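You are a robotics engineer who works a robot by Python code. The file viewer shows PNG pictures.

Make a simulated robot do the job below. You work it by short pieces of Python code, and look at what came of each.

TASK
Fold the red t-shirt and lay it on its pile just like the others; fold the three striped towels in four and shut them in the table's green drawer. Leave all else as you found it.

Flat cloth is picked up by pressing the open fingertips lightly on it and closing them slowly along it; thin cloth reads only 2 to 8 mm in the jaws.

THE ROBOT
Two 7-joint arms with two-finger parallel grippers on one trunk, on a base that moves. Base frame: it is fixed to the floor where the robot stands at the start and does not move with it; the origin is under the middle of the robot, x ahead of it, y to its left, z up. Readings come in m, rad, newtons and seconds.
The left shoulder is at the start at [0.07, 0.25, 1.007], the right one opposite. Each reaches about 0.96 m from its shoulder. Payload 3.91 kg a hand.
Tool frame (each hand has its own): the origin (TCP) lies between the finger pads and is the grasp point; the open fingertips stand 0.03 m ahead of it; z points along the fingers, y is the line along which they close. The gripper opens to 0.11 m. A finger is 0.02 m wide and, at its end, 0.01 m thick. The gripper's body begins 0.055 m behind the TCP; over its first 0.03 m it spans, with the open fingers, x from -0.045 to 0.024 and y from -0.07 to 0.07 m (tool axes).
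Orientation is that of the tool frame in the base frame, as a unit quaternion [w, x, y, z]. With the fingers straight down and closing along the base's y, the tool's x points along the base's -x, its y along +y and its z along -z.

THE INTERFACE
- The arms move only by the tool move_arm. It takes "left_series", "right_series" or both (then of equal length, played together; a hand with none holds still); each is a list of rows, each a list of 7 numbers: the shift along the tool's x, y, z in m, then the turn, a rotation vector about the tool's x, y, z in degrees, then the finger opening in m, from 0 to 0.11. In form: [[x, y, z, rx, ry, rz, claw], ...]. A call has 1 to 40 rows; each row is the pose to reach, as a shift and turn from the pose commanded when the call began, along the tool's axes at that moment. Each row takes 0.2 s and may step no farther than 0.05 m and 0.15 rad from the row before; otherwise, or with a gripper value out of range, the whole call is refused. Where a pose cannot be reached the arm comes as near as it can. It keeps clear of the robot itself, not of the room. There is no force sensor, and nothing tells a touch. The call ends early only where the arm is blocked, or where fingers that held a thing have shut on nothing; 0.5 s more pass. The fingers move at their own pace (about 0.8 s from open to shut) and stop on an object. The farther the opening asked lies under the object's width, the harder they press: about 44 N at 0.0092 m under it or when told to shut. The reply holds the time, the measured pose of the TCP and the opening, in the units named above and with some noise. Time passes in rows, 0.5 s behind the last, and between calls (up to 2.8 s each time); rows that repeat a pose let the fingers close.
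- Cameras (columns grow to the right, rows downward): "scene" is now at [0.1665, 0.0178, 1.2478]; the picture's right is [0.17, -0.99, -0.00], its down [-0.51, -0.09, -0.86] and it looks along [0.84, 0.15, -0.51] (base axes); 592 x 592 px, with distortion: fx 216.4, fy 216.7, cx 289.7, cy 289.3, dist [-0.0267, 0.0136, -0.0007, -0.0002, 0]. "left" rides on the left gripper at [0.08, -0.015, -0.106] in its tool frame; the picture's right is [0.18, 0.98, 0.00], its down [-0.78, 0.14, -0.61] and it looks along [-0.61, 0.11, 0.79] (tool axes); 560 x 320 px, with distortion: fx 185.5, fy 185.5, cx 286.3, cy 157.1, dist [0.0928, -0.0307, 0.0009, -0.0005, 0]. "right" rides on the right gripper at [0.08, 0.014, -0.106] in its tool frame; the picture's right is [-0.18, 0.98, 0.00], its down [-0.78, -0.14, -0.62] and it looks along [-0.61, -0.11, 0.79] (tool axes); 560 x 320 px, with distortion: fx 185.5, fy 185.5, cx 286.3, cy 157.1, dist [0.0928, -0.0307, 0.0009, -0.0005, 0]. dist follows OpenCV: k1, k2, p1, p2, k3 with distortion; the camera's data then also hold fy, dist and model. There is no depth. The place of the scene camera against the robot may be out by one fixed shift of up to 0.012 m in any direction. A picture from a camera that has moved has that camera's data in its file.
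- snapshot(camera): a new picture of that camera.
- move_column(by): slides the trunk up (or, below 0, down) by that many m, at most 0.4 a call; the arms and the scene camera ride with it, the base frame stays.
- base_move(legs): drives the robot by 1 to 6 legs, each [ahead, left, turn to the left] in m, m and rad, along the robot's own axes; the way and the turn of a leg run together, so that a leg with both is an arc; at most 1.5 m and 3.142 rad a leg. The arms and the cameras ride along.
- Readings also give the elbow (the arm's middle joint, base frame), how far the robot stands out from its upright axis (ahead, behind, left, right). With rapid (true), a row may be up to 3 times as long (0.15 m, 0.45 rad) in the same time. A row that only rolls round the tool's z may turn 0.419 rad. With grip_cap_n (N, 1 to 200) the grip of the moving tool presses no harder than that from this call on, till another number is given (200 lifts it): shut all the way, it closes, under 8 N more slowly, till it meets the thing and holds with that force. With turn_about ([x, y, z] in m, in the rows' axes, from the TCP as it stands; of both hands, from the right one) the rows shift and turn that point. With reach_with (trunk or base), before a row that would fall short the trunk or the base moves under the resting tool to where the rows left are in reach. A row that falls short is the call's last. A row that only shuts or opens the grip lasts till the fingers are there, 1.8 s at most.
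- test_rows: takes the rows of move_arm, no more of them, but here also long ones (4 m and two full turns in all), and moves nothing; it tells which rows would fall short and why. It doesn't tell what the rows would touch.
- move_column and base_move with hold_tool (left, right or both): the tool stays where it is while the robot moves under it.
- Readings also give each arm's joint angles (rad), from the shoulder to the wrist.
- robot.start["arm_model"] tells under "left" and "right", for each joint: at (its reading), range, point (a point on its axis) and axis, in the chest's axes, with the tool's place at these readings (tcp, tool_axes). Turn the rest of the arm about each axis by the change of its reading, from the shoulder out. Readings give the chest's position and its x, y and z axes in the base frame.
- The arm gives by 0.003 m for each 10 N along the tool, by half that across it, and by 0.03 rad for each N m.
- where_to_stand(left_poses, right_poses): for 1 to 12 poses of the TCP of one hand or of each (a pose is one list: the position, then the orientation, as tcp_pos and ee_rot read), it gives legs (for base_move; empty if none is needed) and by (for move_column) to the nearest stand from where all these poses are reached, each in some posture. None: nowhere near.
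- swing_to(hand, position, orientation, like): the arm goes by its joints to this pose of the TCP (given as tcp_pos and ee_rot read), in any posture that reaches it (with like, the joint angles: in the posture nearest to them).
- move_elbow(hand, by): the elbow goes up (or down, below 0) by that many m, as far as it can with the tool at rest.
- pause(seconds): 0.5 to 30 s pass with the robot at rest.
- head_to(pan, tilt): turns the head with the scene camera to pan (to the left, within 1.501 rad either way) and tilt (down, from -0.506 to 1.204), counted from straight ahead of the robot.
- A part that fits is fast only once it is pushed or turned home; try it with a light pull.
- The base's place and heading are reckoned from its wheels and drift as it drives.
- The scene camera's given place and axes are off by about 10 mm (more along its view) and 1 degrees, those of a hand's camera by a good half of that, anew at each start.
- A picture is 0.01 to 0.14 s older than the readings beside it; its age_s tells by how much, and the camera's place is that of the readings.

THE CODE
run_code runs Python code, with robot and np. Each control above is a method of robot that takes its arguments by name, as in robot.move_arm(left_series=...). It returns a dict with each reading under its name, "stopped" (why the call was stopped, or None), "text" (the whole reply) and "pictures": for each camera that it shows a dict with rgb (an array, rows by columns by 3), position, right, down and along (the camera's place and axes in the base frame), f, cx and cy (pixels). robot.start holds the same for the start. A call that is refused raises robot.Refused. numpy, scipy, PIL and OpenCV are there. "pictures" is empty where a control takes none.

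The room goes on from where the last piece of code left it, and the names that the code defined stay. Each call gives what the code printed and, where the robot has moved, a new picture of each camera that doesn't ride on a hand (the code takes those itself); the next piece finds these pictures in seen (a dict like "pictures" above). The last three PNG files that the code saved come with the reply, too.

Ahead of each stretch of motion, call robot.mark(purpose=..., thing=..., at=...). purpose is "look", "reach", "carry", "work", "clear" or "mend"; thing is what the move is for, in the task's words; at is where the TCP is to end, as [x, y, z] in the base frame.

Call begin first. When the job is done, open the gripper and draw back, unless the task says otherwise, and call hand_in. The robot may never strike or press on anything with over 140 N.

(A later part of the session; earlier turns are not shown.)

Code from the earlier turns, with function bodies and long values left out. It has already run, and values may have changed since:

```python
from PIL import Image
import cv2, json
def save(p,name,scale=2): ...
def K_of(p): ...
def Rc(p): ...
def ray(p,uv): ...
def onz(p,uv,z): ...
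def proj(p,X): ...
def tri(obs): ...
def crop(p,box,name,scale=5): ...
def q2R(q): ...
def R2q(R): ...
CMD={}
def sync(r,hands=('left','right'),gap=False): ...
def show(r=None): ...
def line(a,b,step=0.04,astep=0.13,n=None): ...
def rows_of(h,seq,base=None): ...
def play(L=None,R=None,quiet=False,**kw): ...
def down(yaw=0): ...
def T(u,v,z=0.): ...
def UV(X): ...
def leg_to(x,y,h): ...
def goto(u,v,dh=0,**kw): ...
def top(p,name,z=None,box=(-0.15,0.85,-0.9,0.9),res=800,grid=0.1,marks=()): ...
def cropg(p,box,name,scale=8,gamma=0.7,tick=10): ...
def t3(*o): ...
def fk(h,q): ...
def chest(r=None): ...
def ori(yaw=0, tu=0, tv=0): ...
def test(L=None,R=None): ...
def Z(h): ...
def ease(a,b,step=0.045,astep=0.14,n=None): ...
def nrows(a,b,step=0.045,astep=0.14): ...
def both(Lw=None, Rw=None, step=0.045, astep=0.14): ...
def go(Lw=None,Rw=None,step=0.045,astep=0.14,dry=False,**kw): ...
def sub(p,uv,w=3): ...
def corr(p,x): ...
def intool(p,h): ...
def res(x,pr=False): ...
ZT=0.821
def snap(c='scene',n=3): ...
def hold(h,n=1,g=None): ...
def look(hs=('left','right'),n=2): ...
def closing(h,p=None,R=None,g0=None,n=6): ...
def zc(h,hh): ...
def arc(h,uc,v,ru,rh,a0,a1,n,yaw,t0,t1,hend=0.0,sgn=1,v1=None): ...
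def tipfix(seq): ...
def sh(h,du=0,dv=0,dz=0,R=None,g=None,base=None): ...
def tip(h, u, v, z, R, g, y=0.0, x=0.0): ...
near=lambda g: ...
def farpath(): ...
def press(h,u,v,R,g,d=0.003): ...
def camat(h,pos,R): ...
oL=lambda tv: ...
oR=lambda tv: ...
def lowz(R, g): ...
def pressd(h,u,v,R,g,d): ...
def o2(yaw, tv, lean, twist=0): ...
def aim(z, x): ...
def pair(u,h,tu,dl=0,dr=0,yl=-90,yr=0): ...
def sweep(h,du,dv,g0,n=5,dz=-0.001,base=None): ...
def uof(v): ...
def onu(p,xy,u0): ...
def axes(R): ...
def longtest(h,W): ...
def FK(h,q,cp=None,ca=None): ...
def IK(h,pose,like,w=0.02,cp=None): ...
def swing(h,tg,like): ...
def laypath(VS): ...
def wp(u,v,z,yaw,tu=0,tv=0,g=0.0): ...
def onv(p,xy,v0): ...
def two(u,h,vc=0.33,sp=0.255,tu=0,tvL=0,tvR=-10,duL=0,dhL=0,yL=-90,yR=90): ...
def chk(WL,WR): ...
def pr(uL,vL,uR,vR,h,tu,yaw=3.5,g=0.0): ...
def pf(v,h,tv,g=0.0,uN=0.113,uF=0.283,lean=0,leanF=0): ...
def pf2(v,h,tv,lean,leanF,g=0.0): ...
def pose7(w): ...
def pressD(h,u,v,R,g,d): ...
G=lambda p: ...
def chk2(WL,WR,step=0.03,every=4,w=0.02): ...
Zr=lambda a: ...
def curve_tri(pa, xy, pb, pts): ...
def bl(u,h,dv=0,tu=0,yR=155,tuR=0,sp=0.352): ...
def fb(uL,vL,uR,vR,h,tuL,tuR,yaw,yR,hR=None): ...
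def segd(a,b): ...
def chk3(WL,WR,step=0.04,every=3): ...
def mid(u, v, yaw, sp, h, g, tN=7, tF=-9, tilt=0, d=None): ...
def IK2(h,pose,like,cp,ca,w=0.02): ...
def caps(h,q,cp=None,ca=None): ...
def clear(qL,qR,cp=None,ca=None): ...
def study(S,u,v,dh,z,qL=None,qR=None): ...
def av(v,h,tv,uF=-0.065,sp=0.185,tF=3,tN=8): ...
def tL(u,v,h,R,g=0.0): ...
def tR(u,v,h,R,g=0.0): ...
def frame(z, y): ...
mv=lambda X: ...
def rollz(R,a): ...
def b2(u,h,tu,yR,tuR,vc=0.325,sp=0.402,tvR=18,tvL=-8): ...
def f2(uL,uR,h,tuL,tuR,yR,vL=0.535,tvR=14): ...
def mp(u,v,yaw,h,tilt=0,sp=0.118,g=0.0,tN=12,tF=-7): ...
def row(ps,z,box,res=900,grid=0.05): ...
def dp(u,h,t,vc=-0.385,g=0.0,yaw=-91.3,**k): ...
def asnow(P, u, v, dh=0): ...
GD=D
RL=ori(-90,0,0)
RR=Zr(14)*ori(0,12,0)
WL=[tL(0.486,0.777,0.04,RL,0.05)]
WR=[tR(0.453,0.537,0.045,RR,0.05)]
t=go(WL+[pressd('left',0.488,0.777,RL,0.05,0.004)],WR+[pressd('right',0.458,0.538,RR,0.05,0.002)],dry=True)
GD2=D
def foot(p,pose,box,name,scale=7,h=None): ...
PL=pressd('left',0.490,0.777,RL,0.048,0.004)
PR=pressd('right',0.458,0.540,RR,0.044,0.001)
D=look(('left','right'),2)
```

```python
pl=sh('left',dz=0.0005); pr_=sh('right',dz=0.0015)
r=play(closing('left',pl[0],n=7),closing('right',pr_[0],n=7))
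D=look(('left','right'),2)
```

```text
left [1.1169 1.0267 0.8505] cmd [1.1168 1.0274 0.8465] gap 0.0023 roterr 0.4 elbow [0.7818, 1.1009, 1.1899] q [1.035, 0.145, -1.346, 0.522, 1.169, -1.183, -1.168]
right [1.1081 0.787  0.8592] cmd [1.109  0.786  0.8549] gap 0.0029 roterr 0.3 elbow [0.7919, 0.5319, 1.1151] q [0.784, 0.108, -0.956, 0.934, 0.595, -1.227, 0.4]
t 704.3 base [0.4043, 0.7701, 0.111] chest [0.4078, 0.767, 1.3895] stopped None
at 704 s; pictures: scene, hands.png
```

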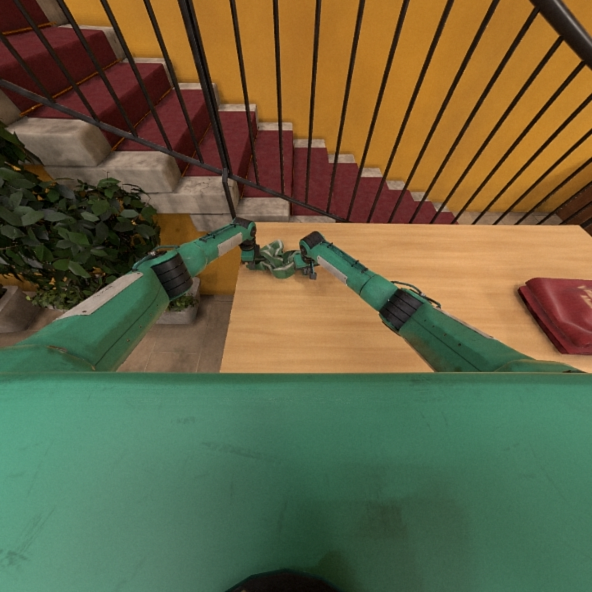

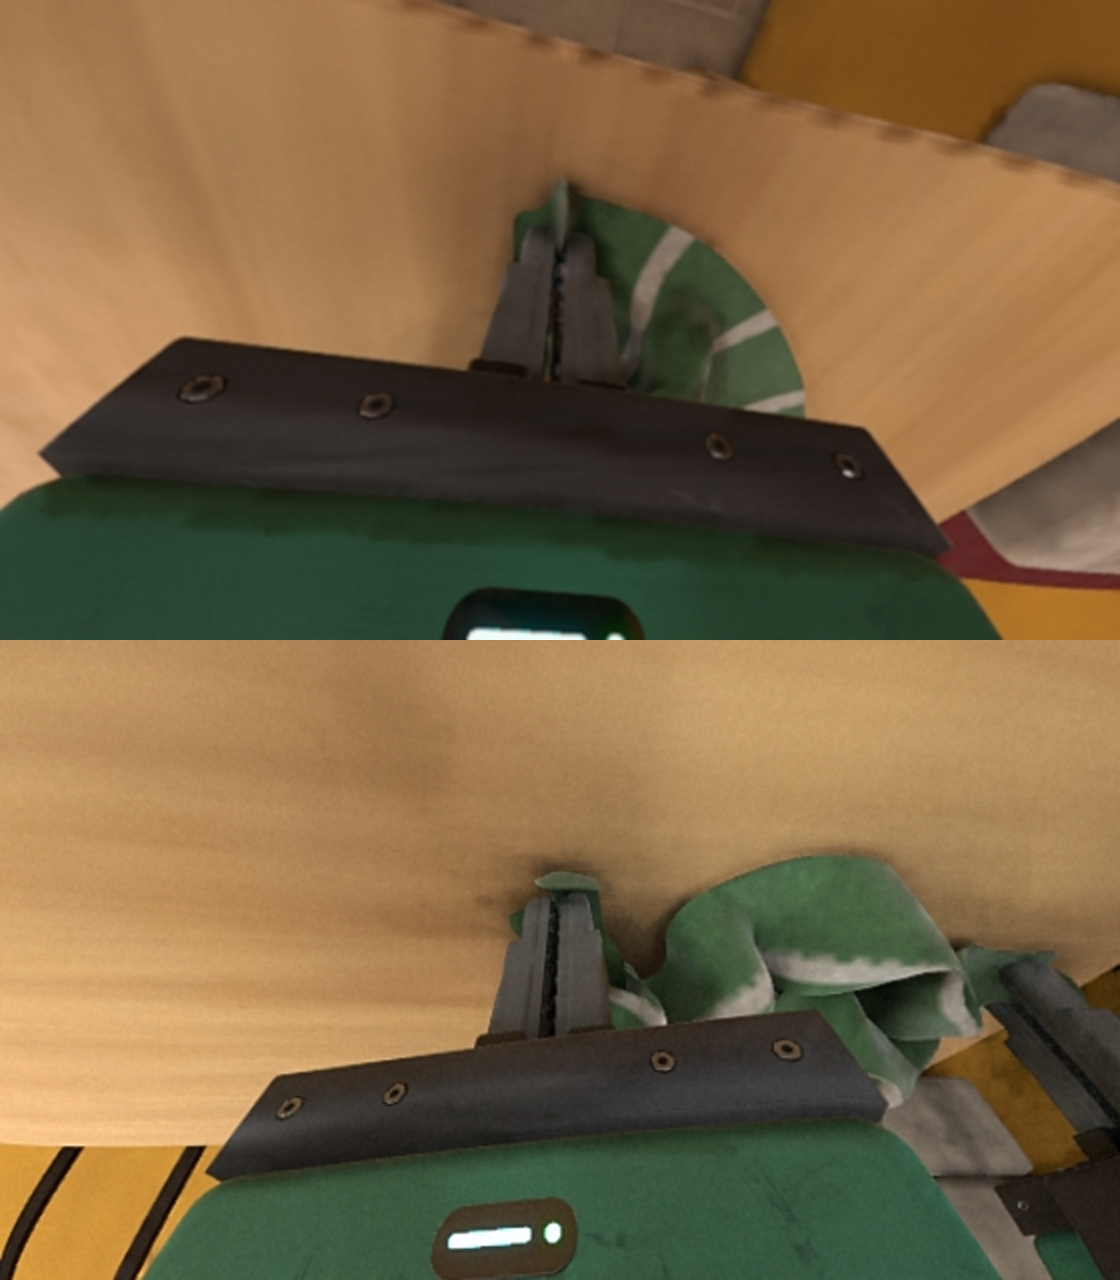

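```python
def g2(u,h,tu,vc=0.33,sp=0.40,yR=90,yL=-90,tvL=-6,tvR=8,g=0.0,duL=0,duR=0,dhL=0,dhR=0):
    return tL(u+duL,vc+sp/2,h+dhL,ori(yL,tu,tvL),g),tR(u+duR,vc-sp/2,h+dhR,ori(yR,tu,tvR),g)
A=(tL(0.475,0.775,0.06,ori(-90,0,0)),tR(0.45,0.53,0.06,Zr(22)*ori(0,10,0)))
B=(tL(0.37,0.77,0.22,ori(-90,0,-3)),tR(0.36,0.48,0.22,ori(60,4,4)))
C=tuple(asnow(p,-0.40,0.33) for p in g2(0.10,0.37,0,sp=0.34))
W=[A,B,C]
chk3([w[0] for w in W],[w[1] for w in W]); t=go([w[0] for w in W],[w[1] for w in W],dry=True); print(t['text'])
if 'every' in t['text']:
    robot.mark(purpose='work',thing='green striped towel',at=[float(x) for x in C[1][0]])
    r=go([w[0] for w in W],[w[1] for w in W],step=[0.02,0.032,0.032],astep=0.12)
    D=look(('left','right','scene'),3)
    cropg(D['scene'],(180,150,400,380),'a.png',scale=5)
```

```text
2 [ 1.07  0.38 -1.34  1.05  1.16 -1.37 -0.9 ] 0.0 [ 0.82  0.25 -0.96  1.22  0.73 -1.46  0.2 ] 0.0 (0.136, 'wrist', 'wrist')
5 [ 1.12  0.57 -1.3   1.48  1.22 -1.52 -0.69] 0.0 [ 0.88  0.42 -0.97  1.56  0.91 -1.68 -0.06] 0.0 (0.172, 'wrist', 'wrist')
8 [ 1.17  0.69 -1.22  1.8   1.33 -1.66 -0.53] 0.0 [ 0.94  0.56 -0.91  1.84  1.12 -1.84 -0.25] 0.0 (0.219, 'wrist', 'wrist')
11 [ 1.25  0.78 -1.13  2.05  1.5  -1.77 -0.36] 0.0 [ 1.    0.66 -0.8   2.05  1.39 -1.97 -0.39] 0.0 (0.265, 'back', 'back')
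worst (0.12, 'wrist', 'wrist')
every row is in reach
every row is in reach
left [0.8807 0.997  1.222 ] cmd [0.882  0.9976 1.2208] gap 0.0023 roterr 0.3 elbow [0.696, 1.3249, 1.3131] q [1.279, 0.789, -1.152, 2.065, 1.518, -1.754, -0.344]
right [0.9179 0.652  1.224 ] cmd [0.9205 0.6524 1.2237] gap 0.0029 roterr 0.4 elbow [0.811, 0.2899, 1.296] q [1.216, 0.784, -1.07, 2.077, 1.504, -1.772, -0.346]
t 708.3 base [0.4043, 0.7701, 0.111] chest [0.4084, 0.7671, 1.3892] stopped None
at 710 s; pictures: scene, hands.png, a.png
```

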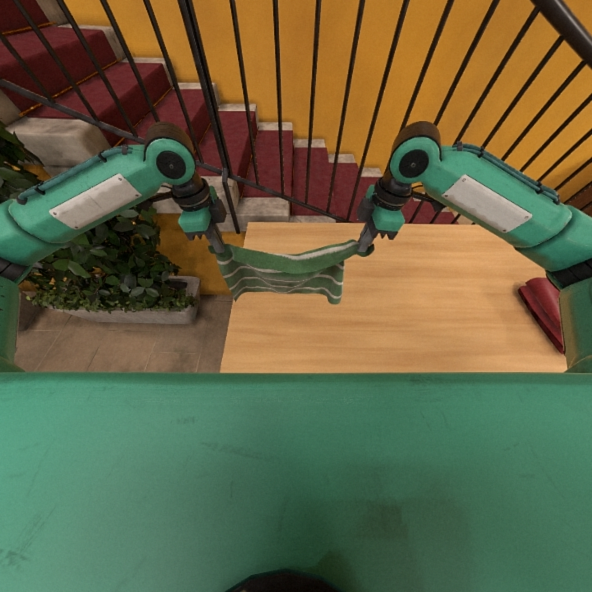

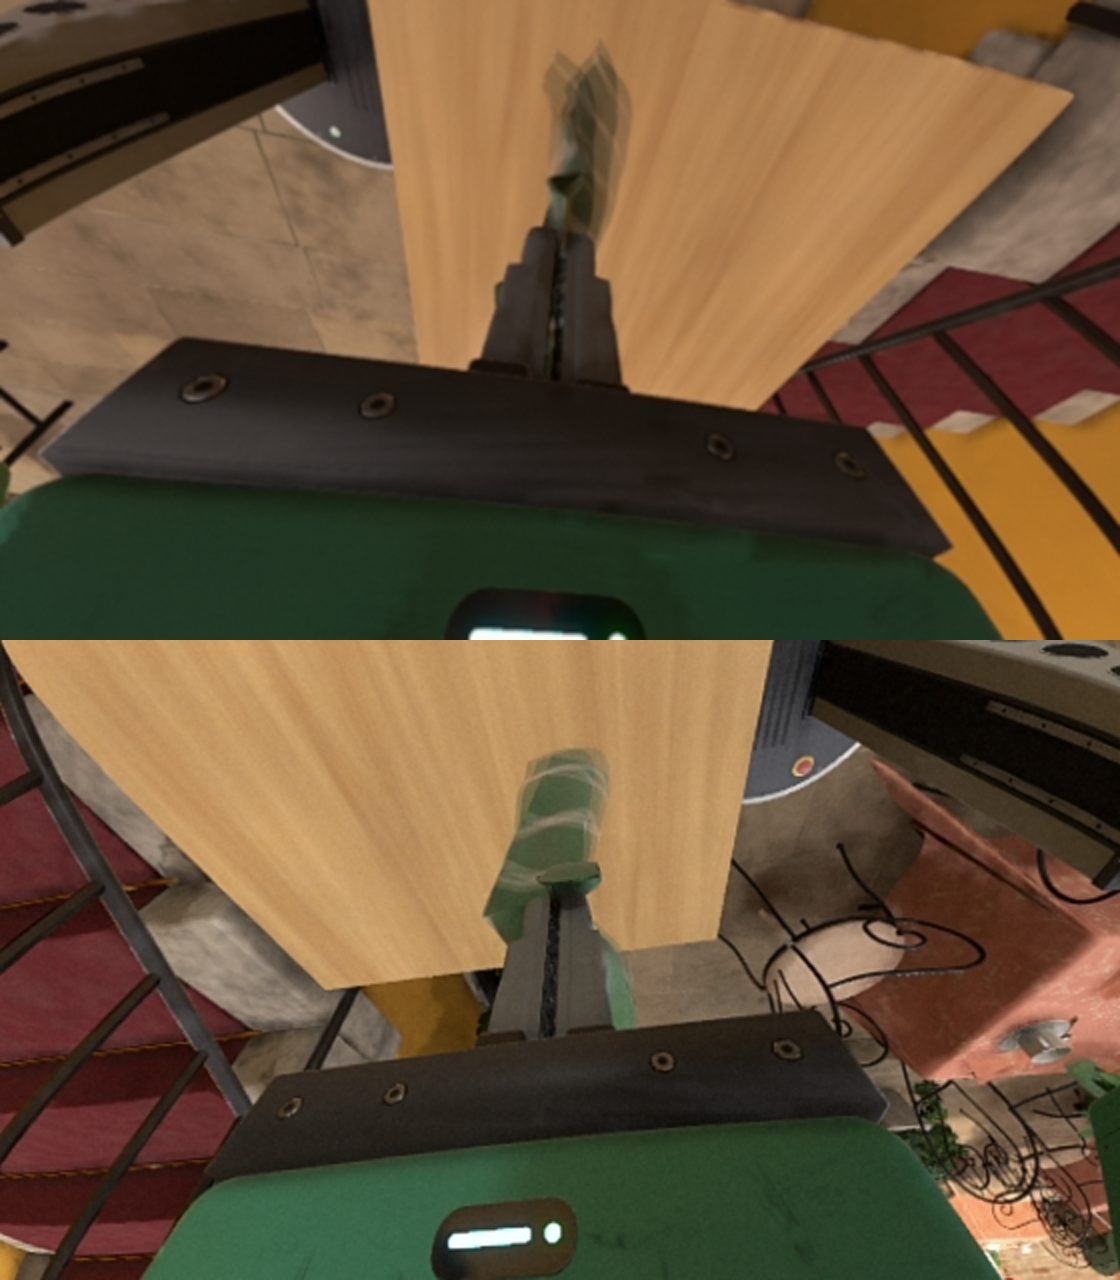

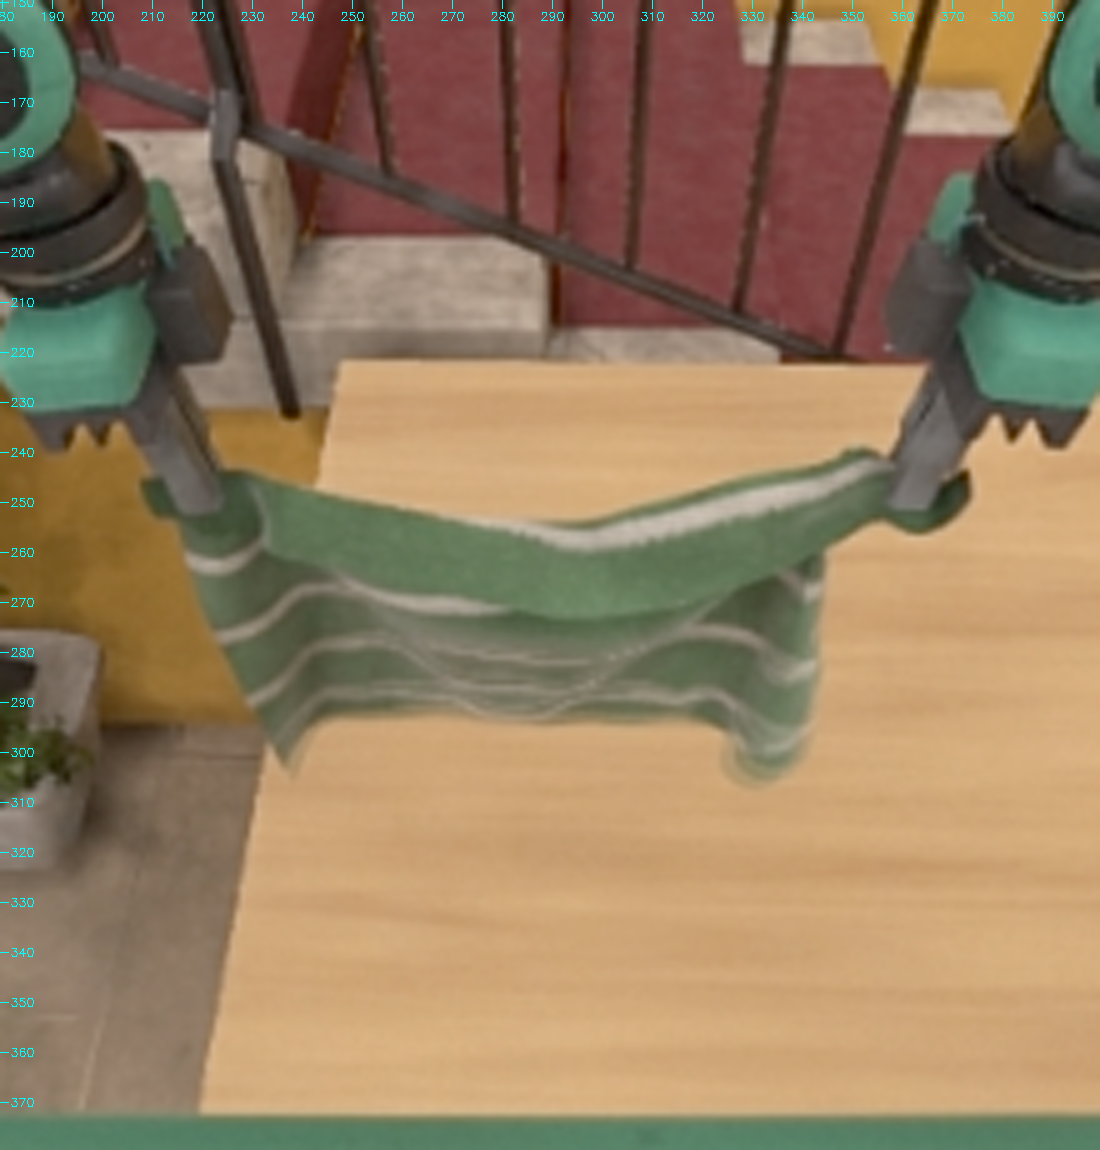

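```python
robot.mark(purpose='carry',thing='green striped towel',at=[float(x) for x in g2(0.10,0.37,0,sp=0.34)[1][0]])
r=goto(-0.40,0.33); show()
D=look(('left','right','scene'),1)
D=look(('left','right','scene'),2); GH=D
cropg(D['scene'],(190,210,390,340),'a.png',scale=6)
cropg(D['right'],(220,30,340,200),'b.png',scale=6)
print([UV(CMD[h][0]+CMD[h][1].apply([0,0,0.03])) for h in CMD])
```

```text
base uv [-0.4066  0.3209  0.    ] -0.009999999999999995
left [0.7627 0.696  1.2222] cmd [0.7627 0.696  1.2222] gap 0.0023 roterr 0.0 elbow [0.5751, 1.023, 1.3129] q [1.279, 0.791, -1.148, 2.065, 1.518, -1.751, -0.347]
right [0.8025 0.3506 1.2236] cmd [0.8025 0.3506 1.2236] gap 0.0029 roterr 0.0 elbow [0.6959, -0.012, 1.296] q [1.215, 0.784, -1.068, 2.073, 1.508, -1.77, -0.347]
t 713.2 base [0.2846, 0.4623, 0.116] chest [0.2914, 0.4632, 1.3891] stopped None
[array([0.097 , 0.4896, 1.1924]), array([0.0932, 0.1492, 1.1939])]
at 716 s; pictures: scene, hands.png, a.png, b.png
```

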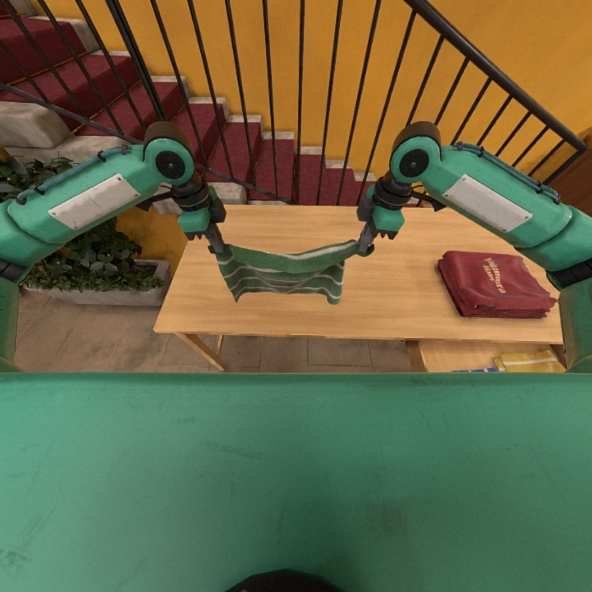

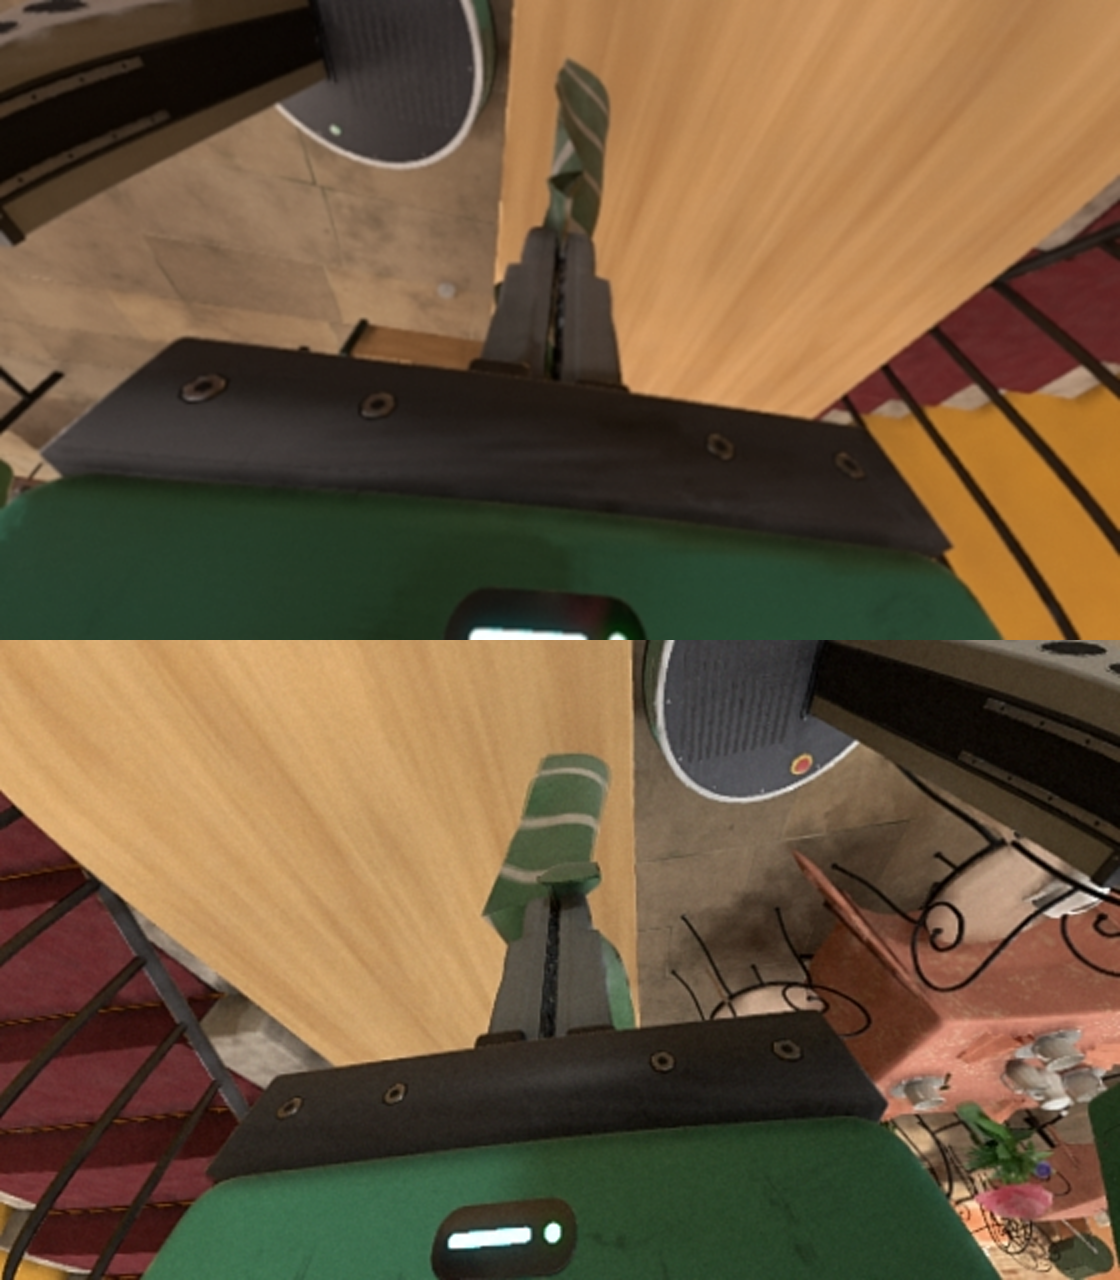

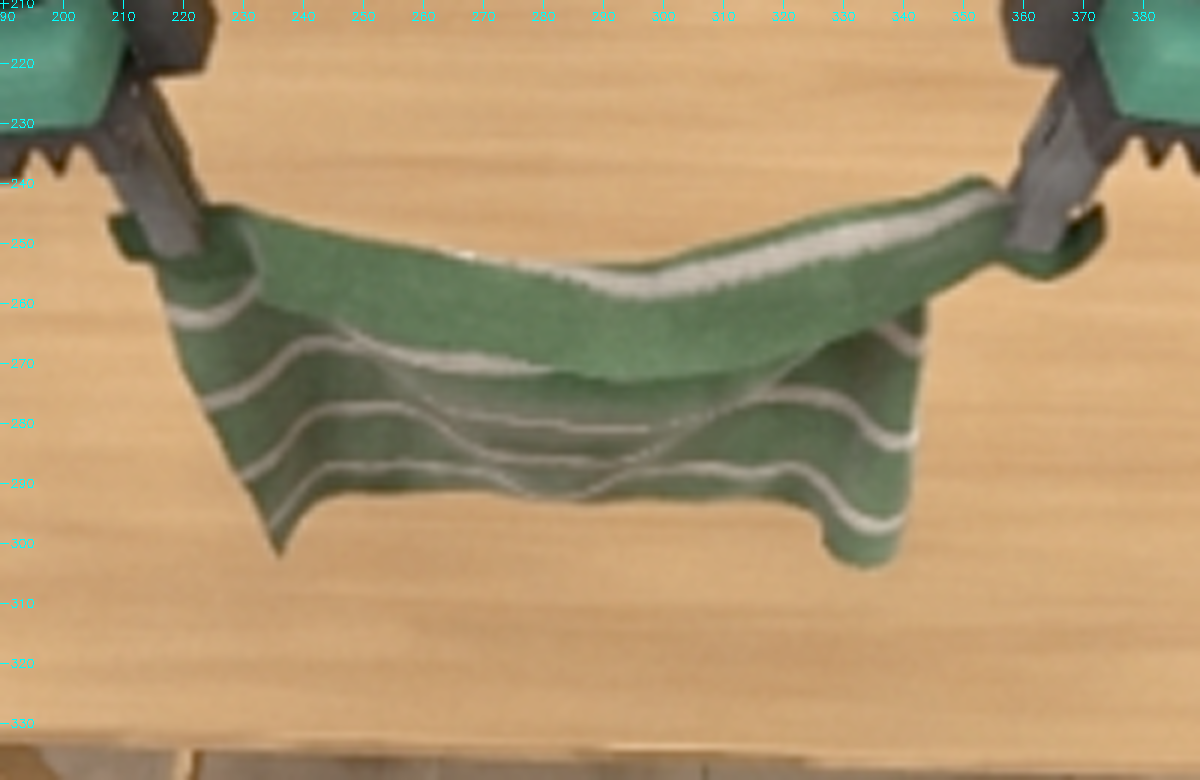

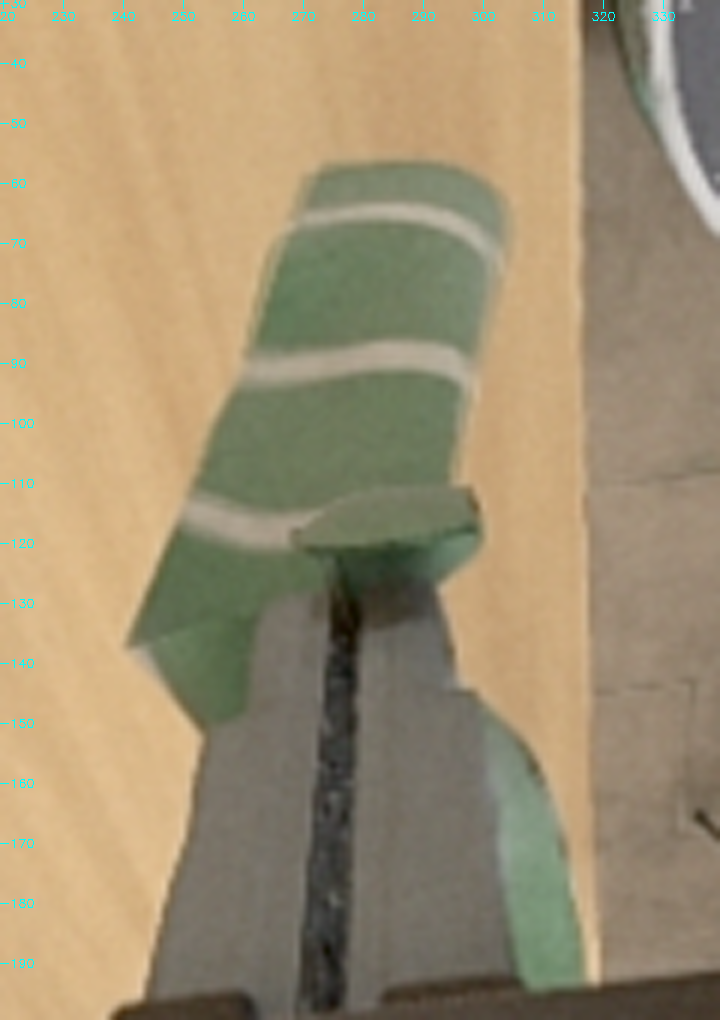

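```python
t3((GH['scene'],(236,302.5)),(GH['left'],(284.5,29)))
print(curve_tri(GH['right'],(241,137),GH['scene'],[(343.5,261),(342,280)]))
print(curve_tri(GH['right'],(272,58),GH['scene'],[(341,290),(339,300)]))
W=[g2(0.095,0.37,0,vc=0.32,sp=0.36,tvR=-30,tvL=0)]
chk3([w[0] for w in W],[w[1] for w in W]); t=go([w[0] for w in W],[w[1] for w in W],dry=True); print(t['text'])
```

```text
[0.091  0.5053 0.9386] [array([ 0.4, -0.3]), array([-0.5, -1.2])]
(array([0.1411, 0.1742, 1.1521]), array([344.7, 246. ]))
(array([0.1054, 0.1564, 0.9805]), array([340.8, 291. ]))
2 [ 1.3   0.77 -1.18  2.05  1.5  -1.8  -0.33] 0.0 [ 1.42  0.64 -1.36  2.01  1.46 -1.99 -0.24] 0.0 (0.188, 'wrist', 'wrist')
4 [ 1.31  0.76 -1.19  2.05  1.49 -1.83 -0.32] 0.0 [ 1.66  0.52 -1.69  1.95  1.54 -1.99 -0.16] 0.0 (0.136, 'wrist', 'wrist')
worst (0.136, 'wrist', 'wrist')
every row is in reach
every row is in reach
at 716 s; pictures: scene
```

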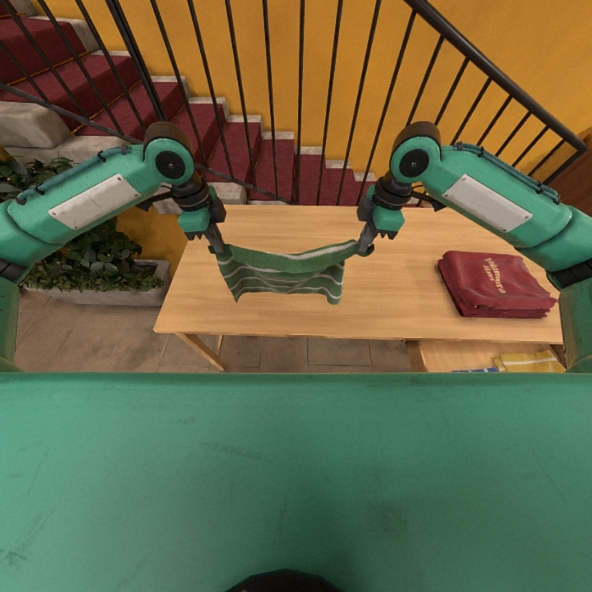

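```python
W=[g2(0.085,0.35,0,vc=0.32,sp=0.375,tvR=-28,tvL=0)]
robot.mark(purpose='work',thing='green striped towel',at=[float(x) for x in W[0][1][0]])
r=go([w[0] for w in W],[w[1] for w in W],step=0.02,astep=0.11)
D=look(('left','right','scene'),1)
D=look(('left','right','scene'),2); GH=D
cropg(D['scene'],(190,210,390,340),'a.png',scale=6)
cropg(D['right'],(220,0,340,200),'b.png',scale=5)
```

```text
left [0.749  0.7095 1.2001] cmd [0.7489 0.7092 1.201 ] gap 0.0023 roterr 0.3 elbow [0.57, 1.0279, 1.318] q [1.3, 0.812, -1.237, 2.103, 1.47, -1.773, -0.316]
right [0.7944 0.3519 1.2007] cmd [0.7942 0.3511 1.2005] gap 0.0029 roterr 0.2 elbow [0.7548, 0.0721, 1.4159] q [1.656, 0.557, -1.719, 2.007, 1.524, -1.929, -0.143]
t 718.0 base [0.2846, 0.4624, 0.116] chest [0.2915, 0.4639, 1.3885] stopped None
at 719 s; pictures: scene, hands.png, a.png, b.png
```

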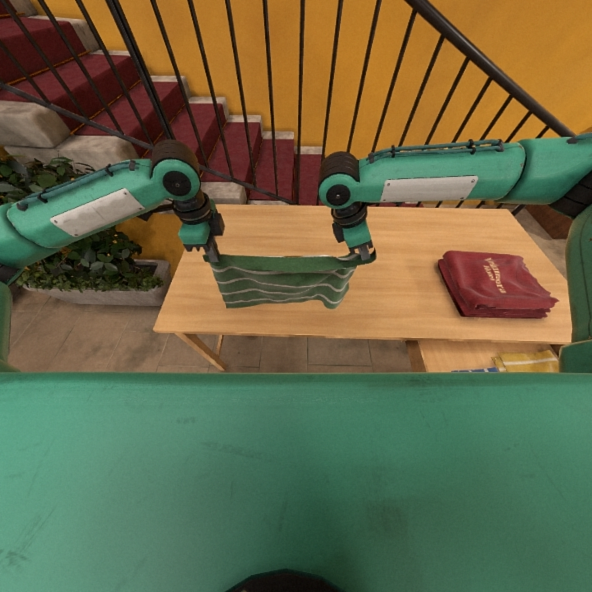

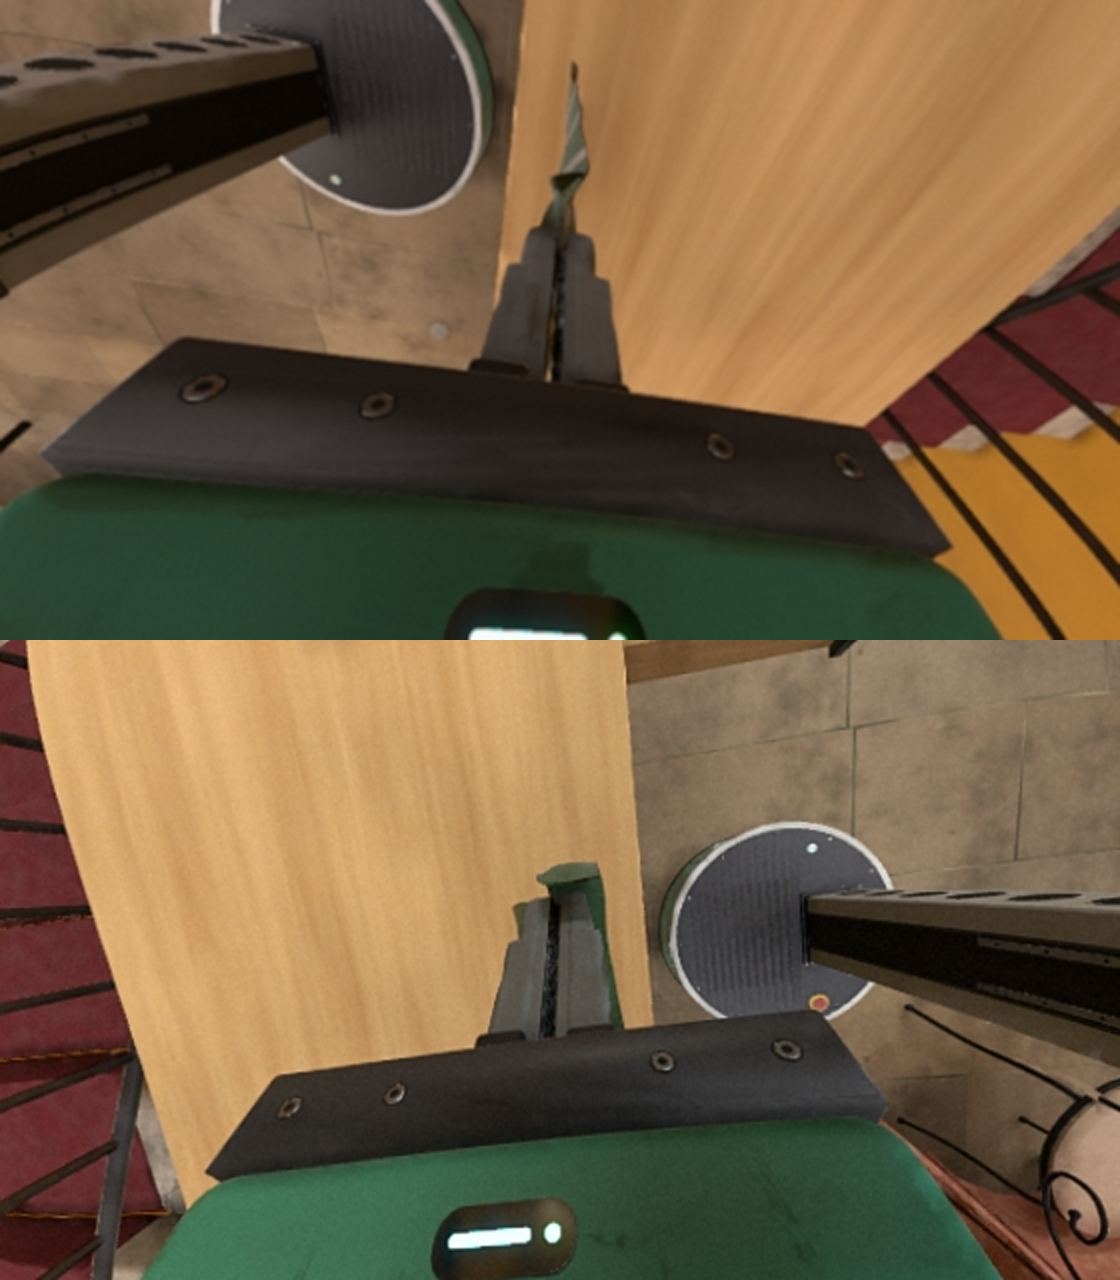

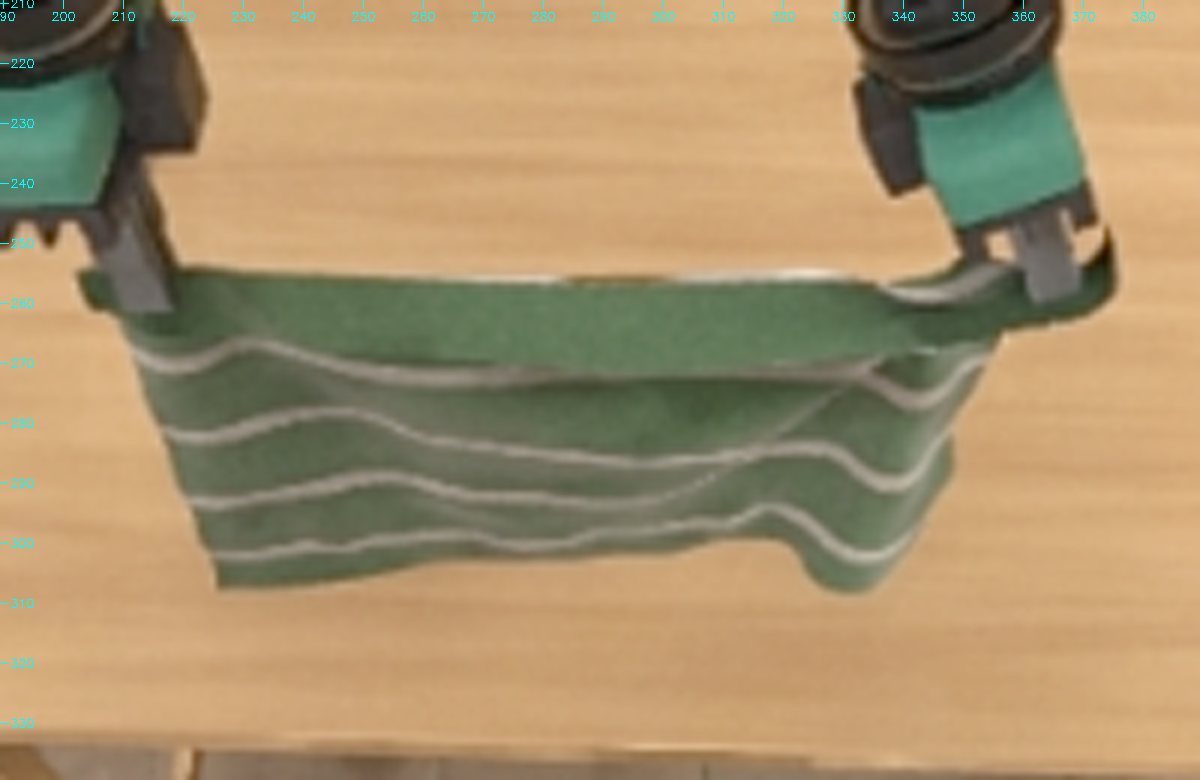

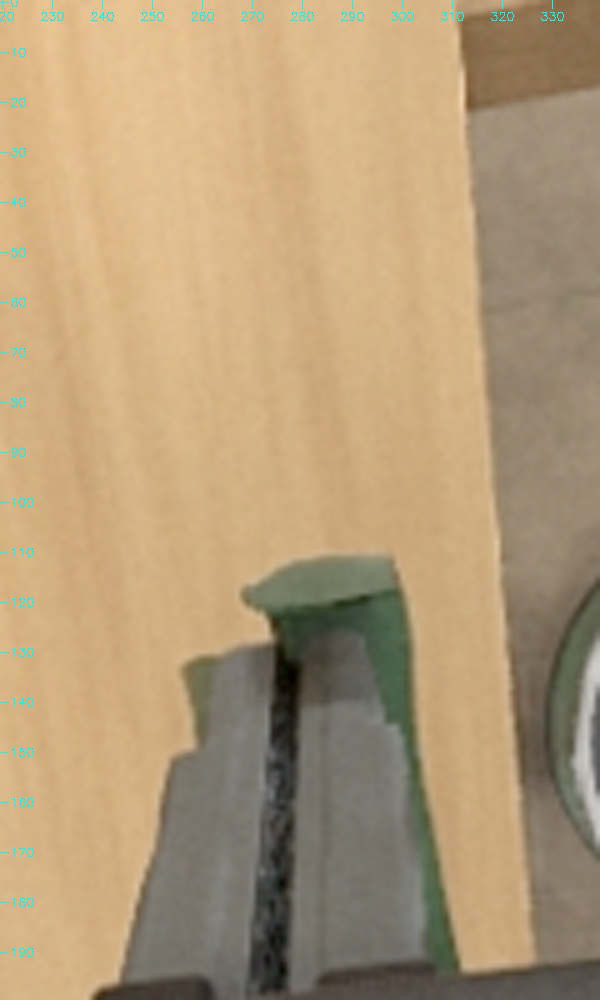

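```python
S=GH['scene']
pts=[(226,307.5),(245,306),(265,303),(300,301),(315,299),(322,301),(326,306),(332,308.5),(337,305),(343,296),(348,286)]
for z in (0.915,0.90):
    X=np.array([UV(onz(S,p,z)).ravel() for p in pts]); print(z,X[:,:2].round(3).tolist(), np.linalg.norm(np.diff(X,axis=0),axis=1).sum().round(3))
t3((GH['scene'],(226,307.5)),(GH['left'],(287,31.5)))
print(curve_tri(GH['right'],(256.5,132),S,[(356,266),(348,282)]))
```

```text
0.915 [[0.083, 0.546], [0.088, 0.48], [0.1, 0.411], [0.106, 0.288], [0.114, 0.235], [0.105, 0.21], [0.085, 0.198], [0.075, 0.179], [0.089, 0.16], [0.125, 0.134], [0.167, 0.109]] 0.501
0.9 [[0.091, 0.551], [0.096, 0.484], [0.108, 0.413], [0.115, 0.287], [0.122, 0.233], [0.114, 0.208], [0.093, 0.195], [0.083, 0.175], [0.097, 0.156], [0.134, 0.129], [0.177, 0.104]] 0.512
[0.0848 0.5452 0.9135] [array([ 0.3, -0.2]), array([-0.4, -0.9])]
(array([0.1351, 0.1271, 1.0394]), array([352.7, 272.7]))
at 719 s; pictures: none, as the robot has not moved
```

```python
def gp(u,h,tu,tvR=-28,sp=0.38,**k): return g2(u,h,tu,vc=0.32,sp=sp,tvR=tvR,tvL=0,**k)
P1=[gp(0.0,0.335,-3,-27),gp(-0.06,0.29,-6,-28),gp(-0.06,0.20,-6,-32),gp(0.03,0.195,-6,-34),gp(0.12,0.155,-8,-34),gp(0.19,0.125,-12,-34),gp(0.24,0.11,-15,-34),gp(0.27,0.10,-15,-34)]
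P2=[gp(0.285,0.07,-12,-30),gp(0.24,0.07,-5,-28),gp(0.18,0.06,3,-25),gp(0.14,0.025,8,-22)]
W=P1+P2
chk3([w[0] for w in W],[w[1] for w in W]); t=go([w[0] for w in W],[w[1] for w in W],dry=True); print(t['text'])
print(robot.start['arm_model']['right'] if False else [ (j['range']) for j in robot.start['arm_model']['right']['joints']] if 'joints' in robot.start['arm_model']['right'] else robot.start['arm_model']['right'].keys())
```

```text
2 [ 1.25  0.87 -1.25  2.31  1.52 -1.77 -0.16] 0.0 [ 1.62  0.6  -1.72  2.21  1.6  -1.92  0.05] 0.0 (0.174, 'wrist', 'wrist')
5 [ 1.09  0.91 -1.36  2.41  1.35 -1.68 -0.1 ] 0.0 [ 1.47  0.55 -1.84  2.28  1.49 -1.86  0.21] 0.0 (0.167, 'wrist', 'wrist')
8 [ 1.01  0.89 -1.43  2.27  1.22 -1.59 -0.21] 0.0 [ 1.4   0.49 -1.94  2.12  1.37 -1.83  0.13] 0.0 (0.156, 'wrist', 'wrist')
11 [ 1.06  0.8  -1.41  1.99  1.27 -1.57 -0.4 ] 0.0 [ 1.42  0.45 -1.93  1.84  1.36 -1.8  -0.11] 0.0 (0.143, 'wrist', 'wrist')
14 [ 1.08  0.64 -1.41  1.59  1.32 -1.54 -0.64] 0.0 [ 1.37  0.34 -1.94  1.43  1.36 -1.74 -0.4 ] 0.0 (0.133, 'wrist', 'wrist')
17 [ 1.12  0.43 -1.4   1.1   1.38 -1.57 -0.91] 0.0 [ 1.3   0.14 -1.93  0.9   1.39 -1.71 -0.74] 0.0 (0.123, 'wrist', 'wrist')
20 [ 1.08  0.41 -1.42  1.03  1.3  -1.42 -0.94] 0.0 [ 1.26  0.15 -1.93  0.85  1.34 -1.53 -0.75] 0.0 (0.136, 'wrist', 'wrist')
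23 [ 0.98  0.63 -1.47  1.54  1.05 -1.29 -0.6 ] 0.0 [ 1.28  0.38 -1.97  1.43  1.13 -1.43 -0.33] 0.0 (0.163, 'wrist', 'wrist')
25 [ 0.89  0.68 -1.5   1.65  0.87 -1.2  -0.47] 0.0 [ 1.22  0.43 -2.01  1.56  0.97 -1.35 -0.18] 0.0 (0.179, 'wrist', 'wrist')
worst (0.121, 'wrist', 'wrist')
every row is in reach
every row is in reach
dict_keys(['at', 'range', 'point', 'axis', 'slides', 'tcp', 'tool_axes'])
at 719 s; pictures: scene
```

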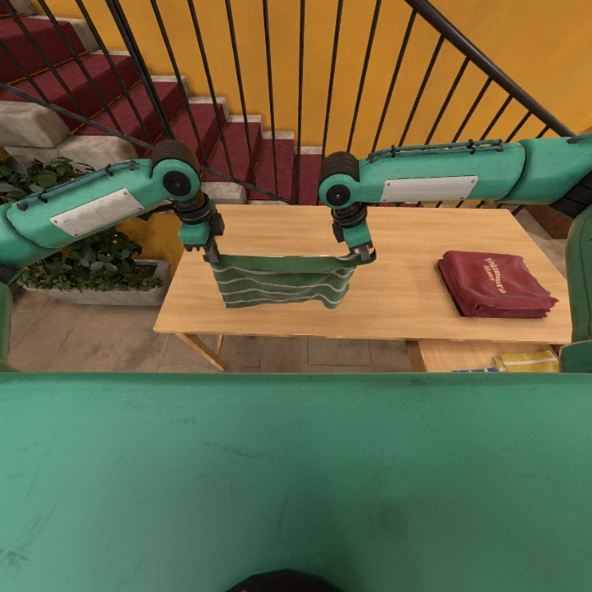

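```python
robot.mark(purpose='work',thing='green striped towel',at=[float(x) for x in P1[-1][1][0]])
W=P1[:7]
r=go([w[0] for w in W],[w[1] for w in W],step=[0.03,0.025,0.025,0.022,0.022,0.022,0.02])
D=look(('left','right','scene'),2); GH=D
cropg(D['scene'],(190,230,390,350),'a.png',scale=6)
top(D['scene'],'b.png',box=(-0.05,0.4,0.0,0.65),res=1600,grid=0.05)
```

```text
left [0.9111 0.7325 0.9589] cmd [0.91   0.7321 0.96  ] gap 0.0023 roterr 0.3 elbow [0.637, 0.9131, 1.23] q [1.112, 0.445, -1.401, 1.121, 1.37, -1.559, -0.909]
right [0.9554 0.3727 0.958 ] cmd [0.9552 0.3715 0.9579] gap 0.0029 roterr 0.1 elbow [0.775, 0.2351, 1.2971] q [1.358, 0.131, -2.044, 0.925, 1.492, -1.656, -0.717]
t 725.1 base [0.2846, 0.4624, 0.116] chest [0.2932, 0.4644, 1.3902] stopped None
at 725 s; pictures: scene, hands.png, a.png, b.png
```

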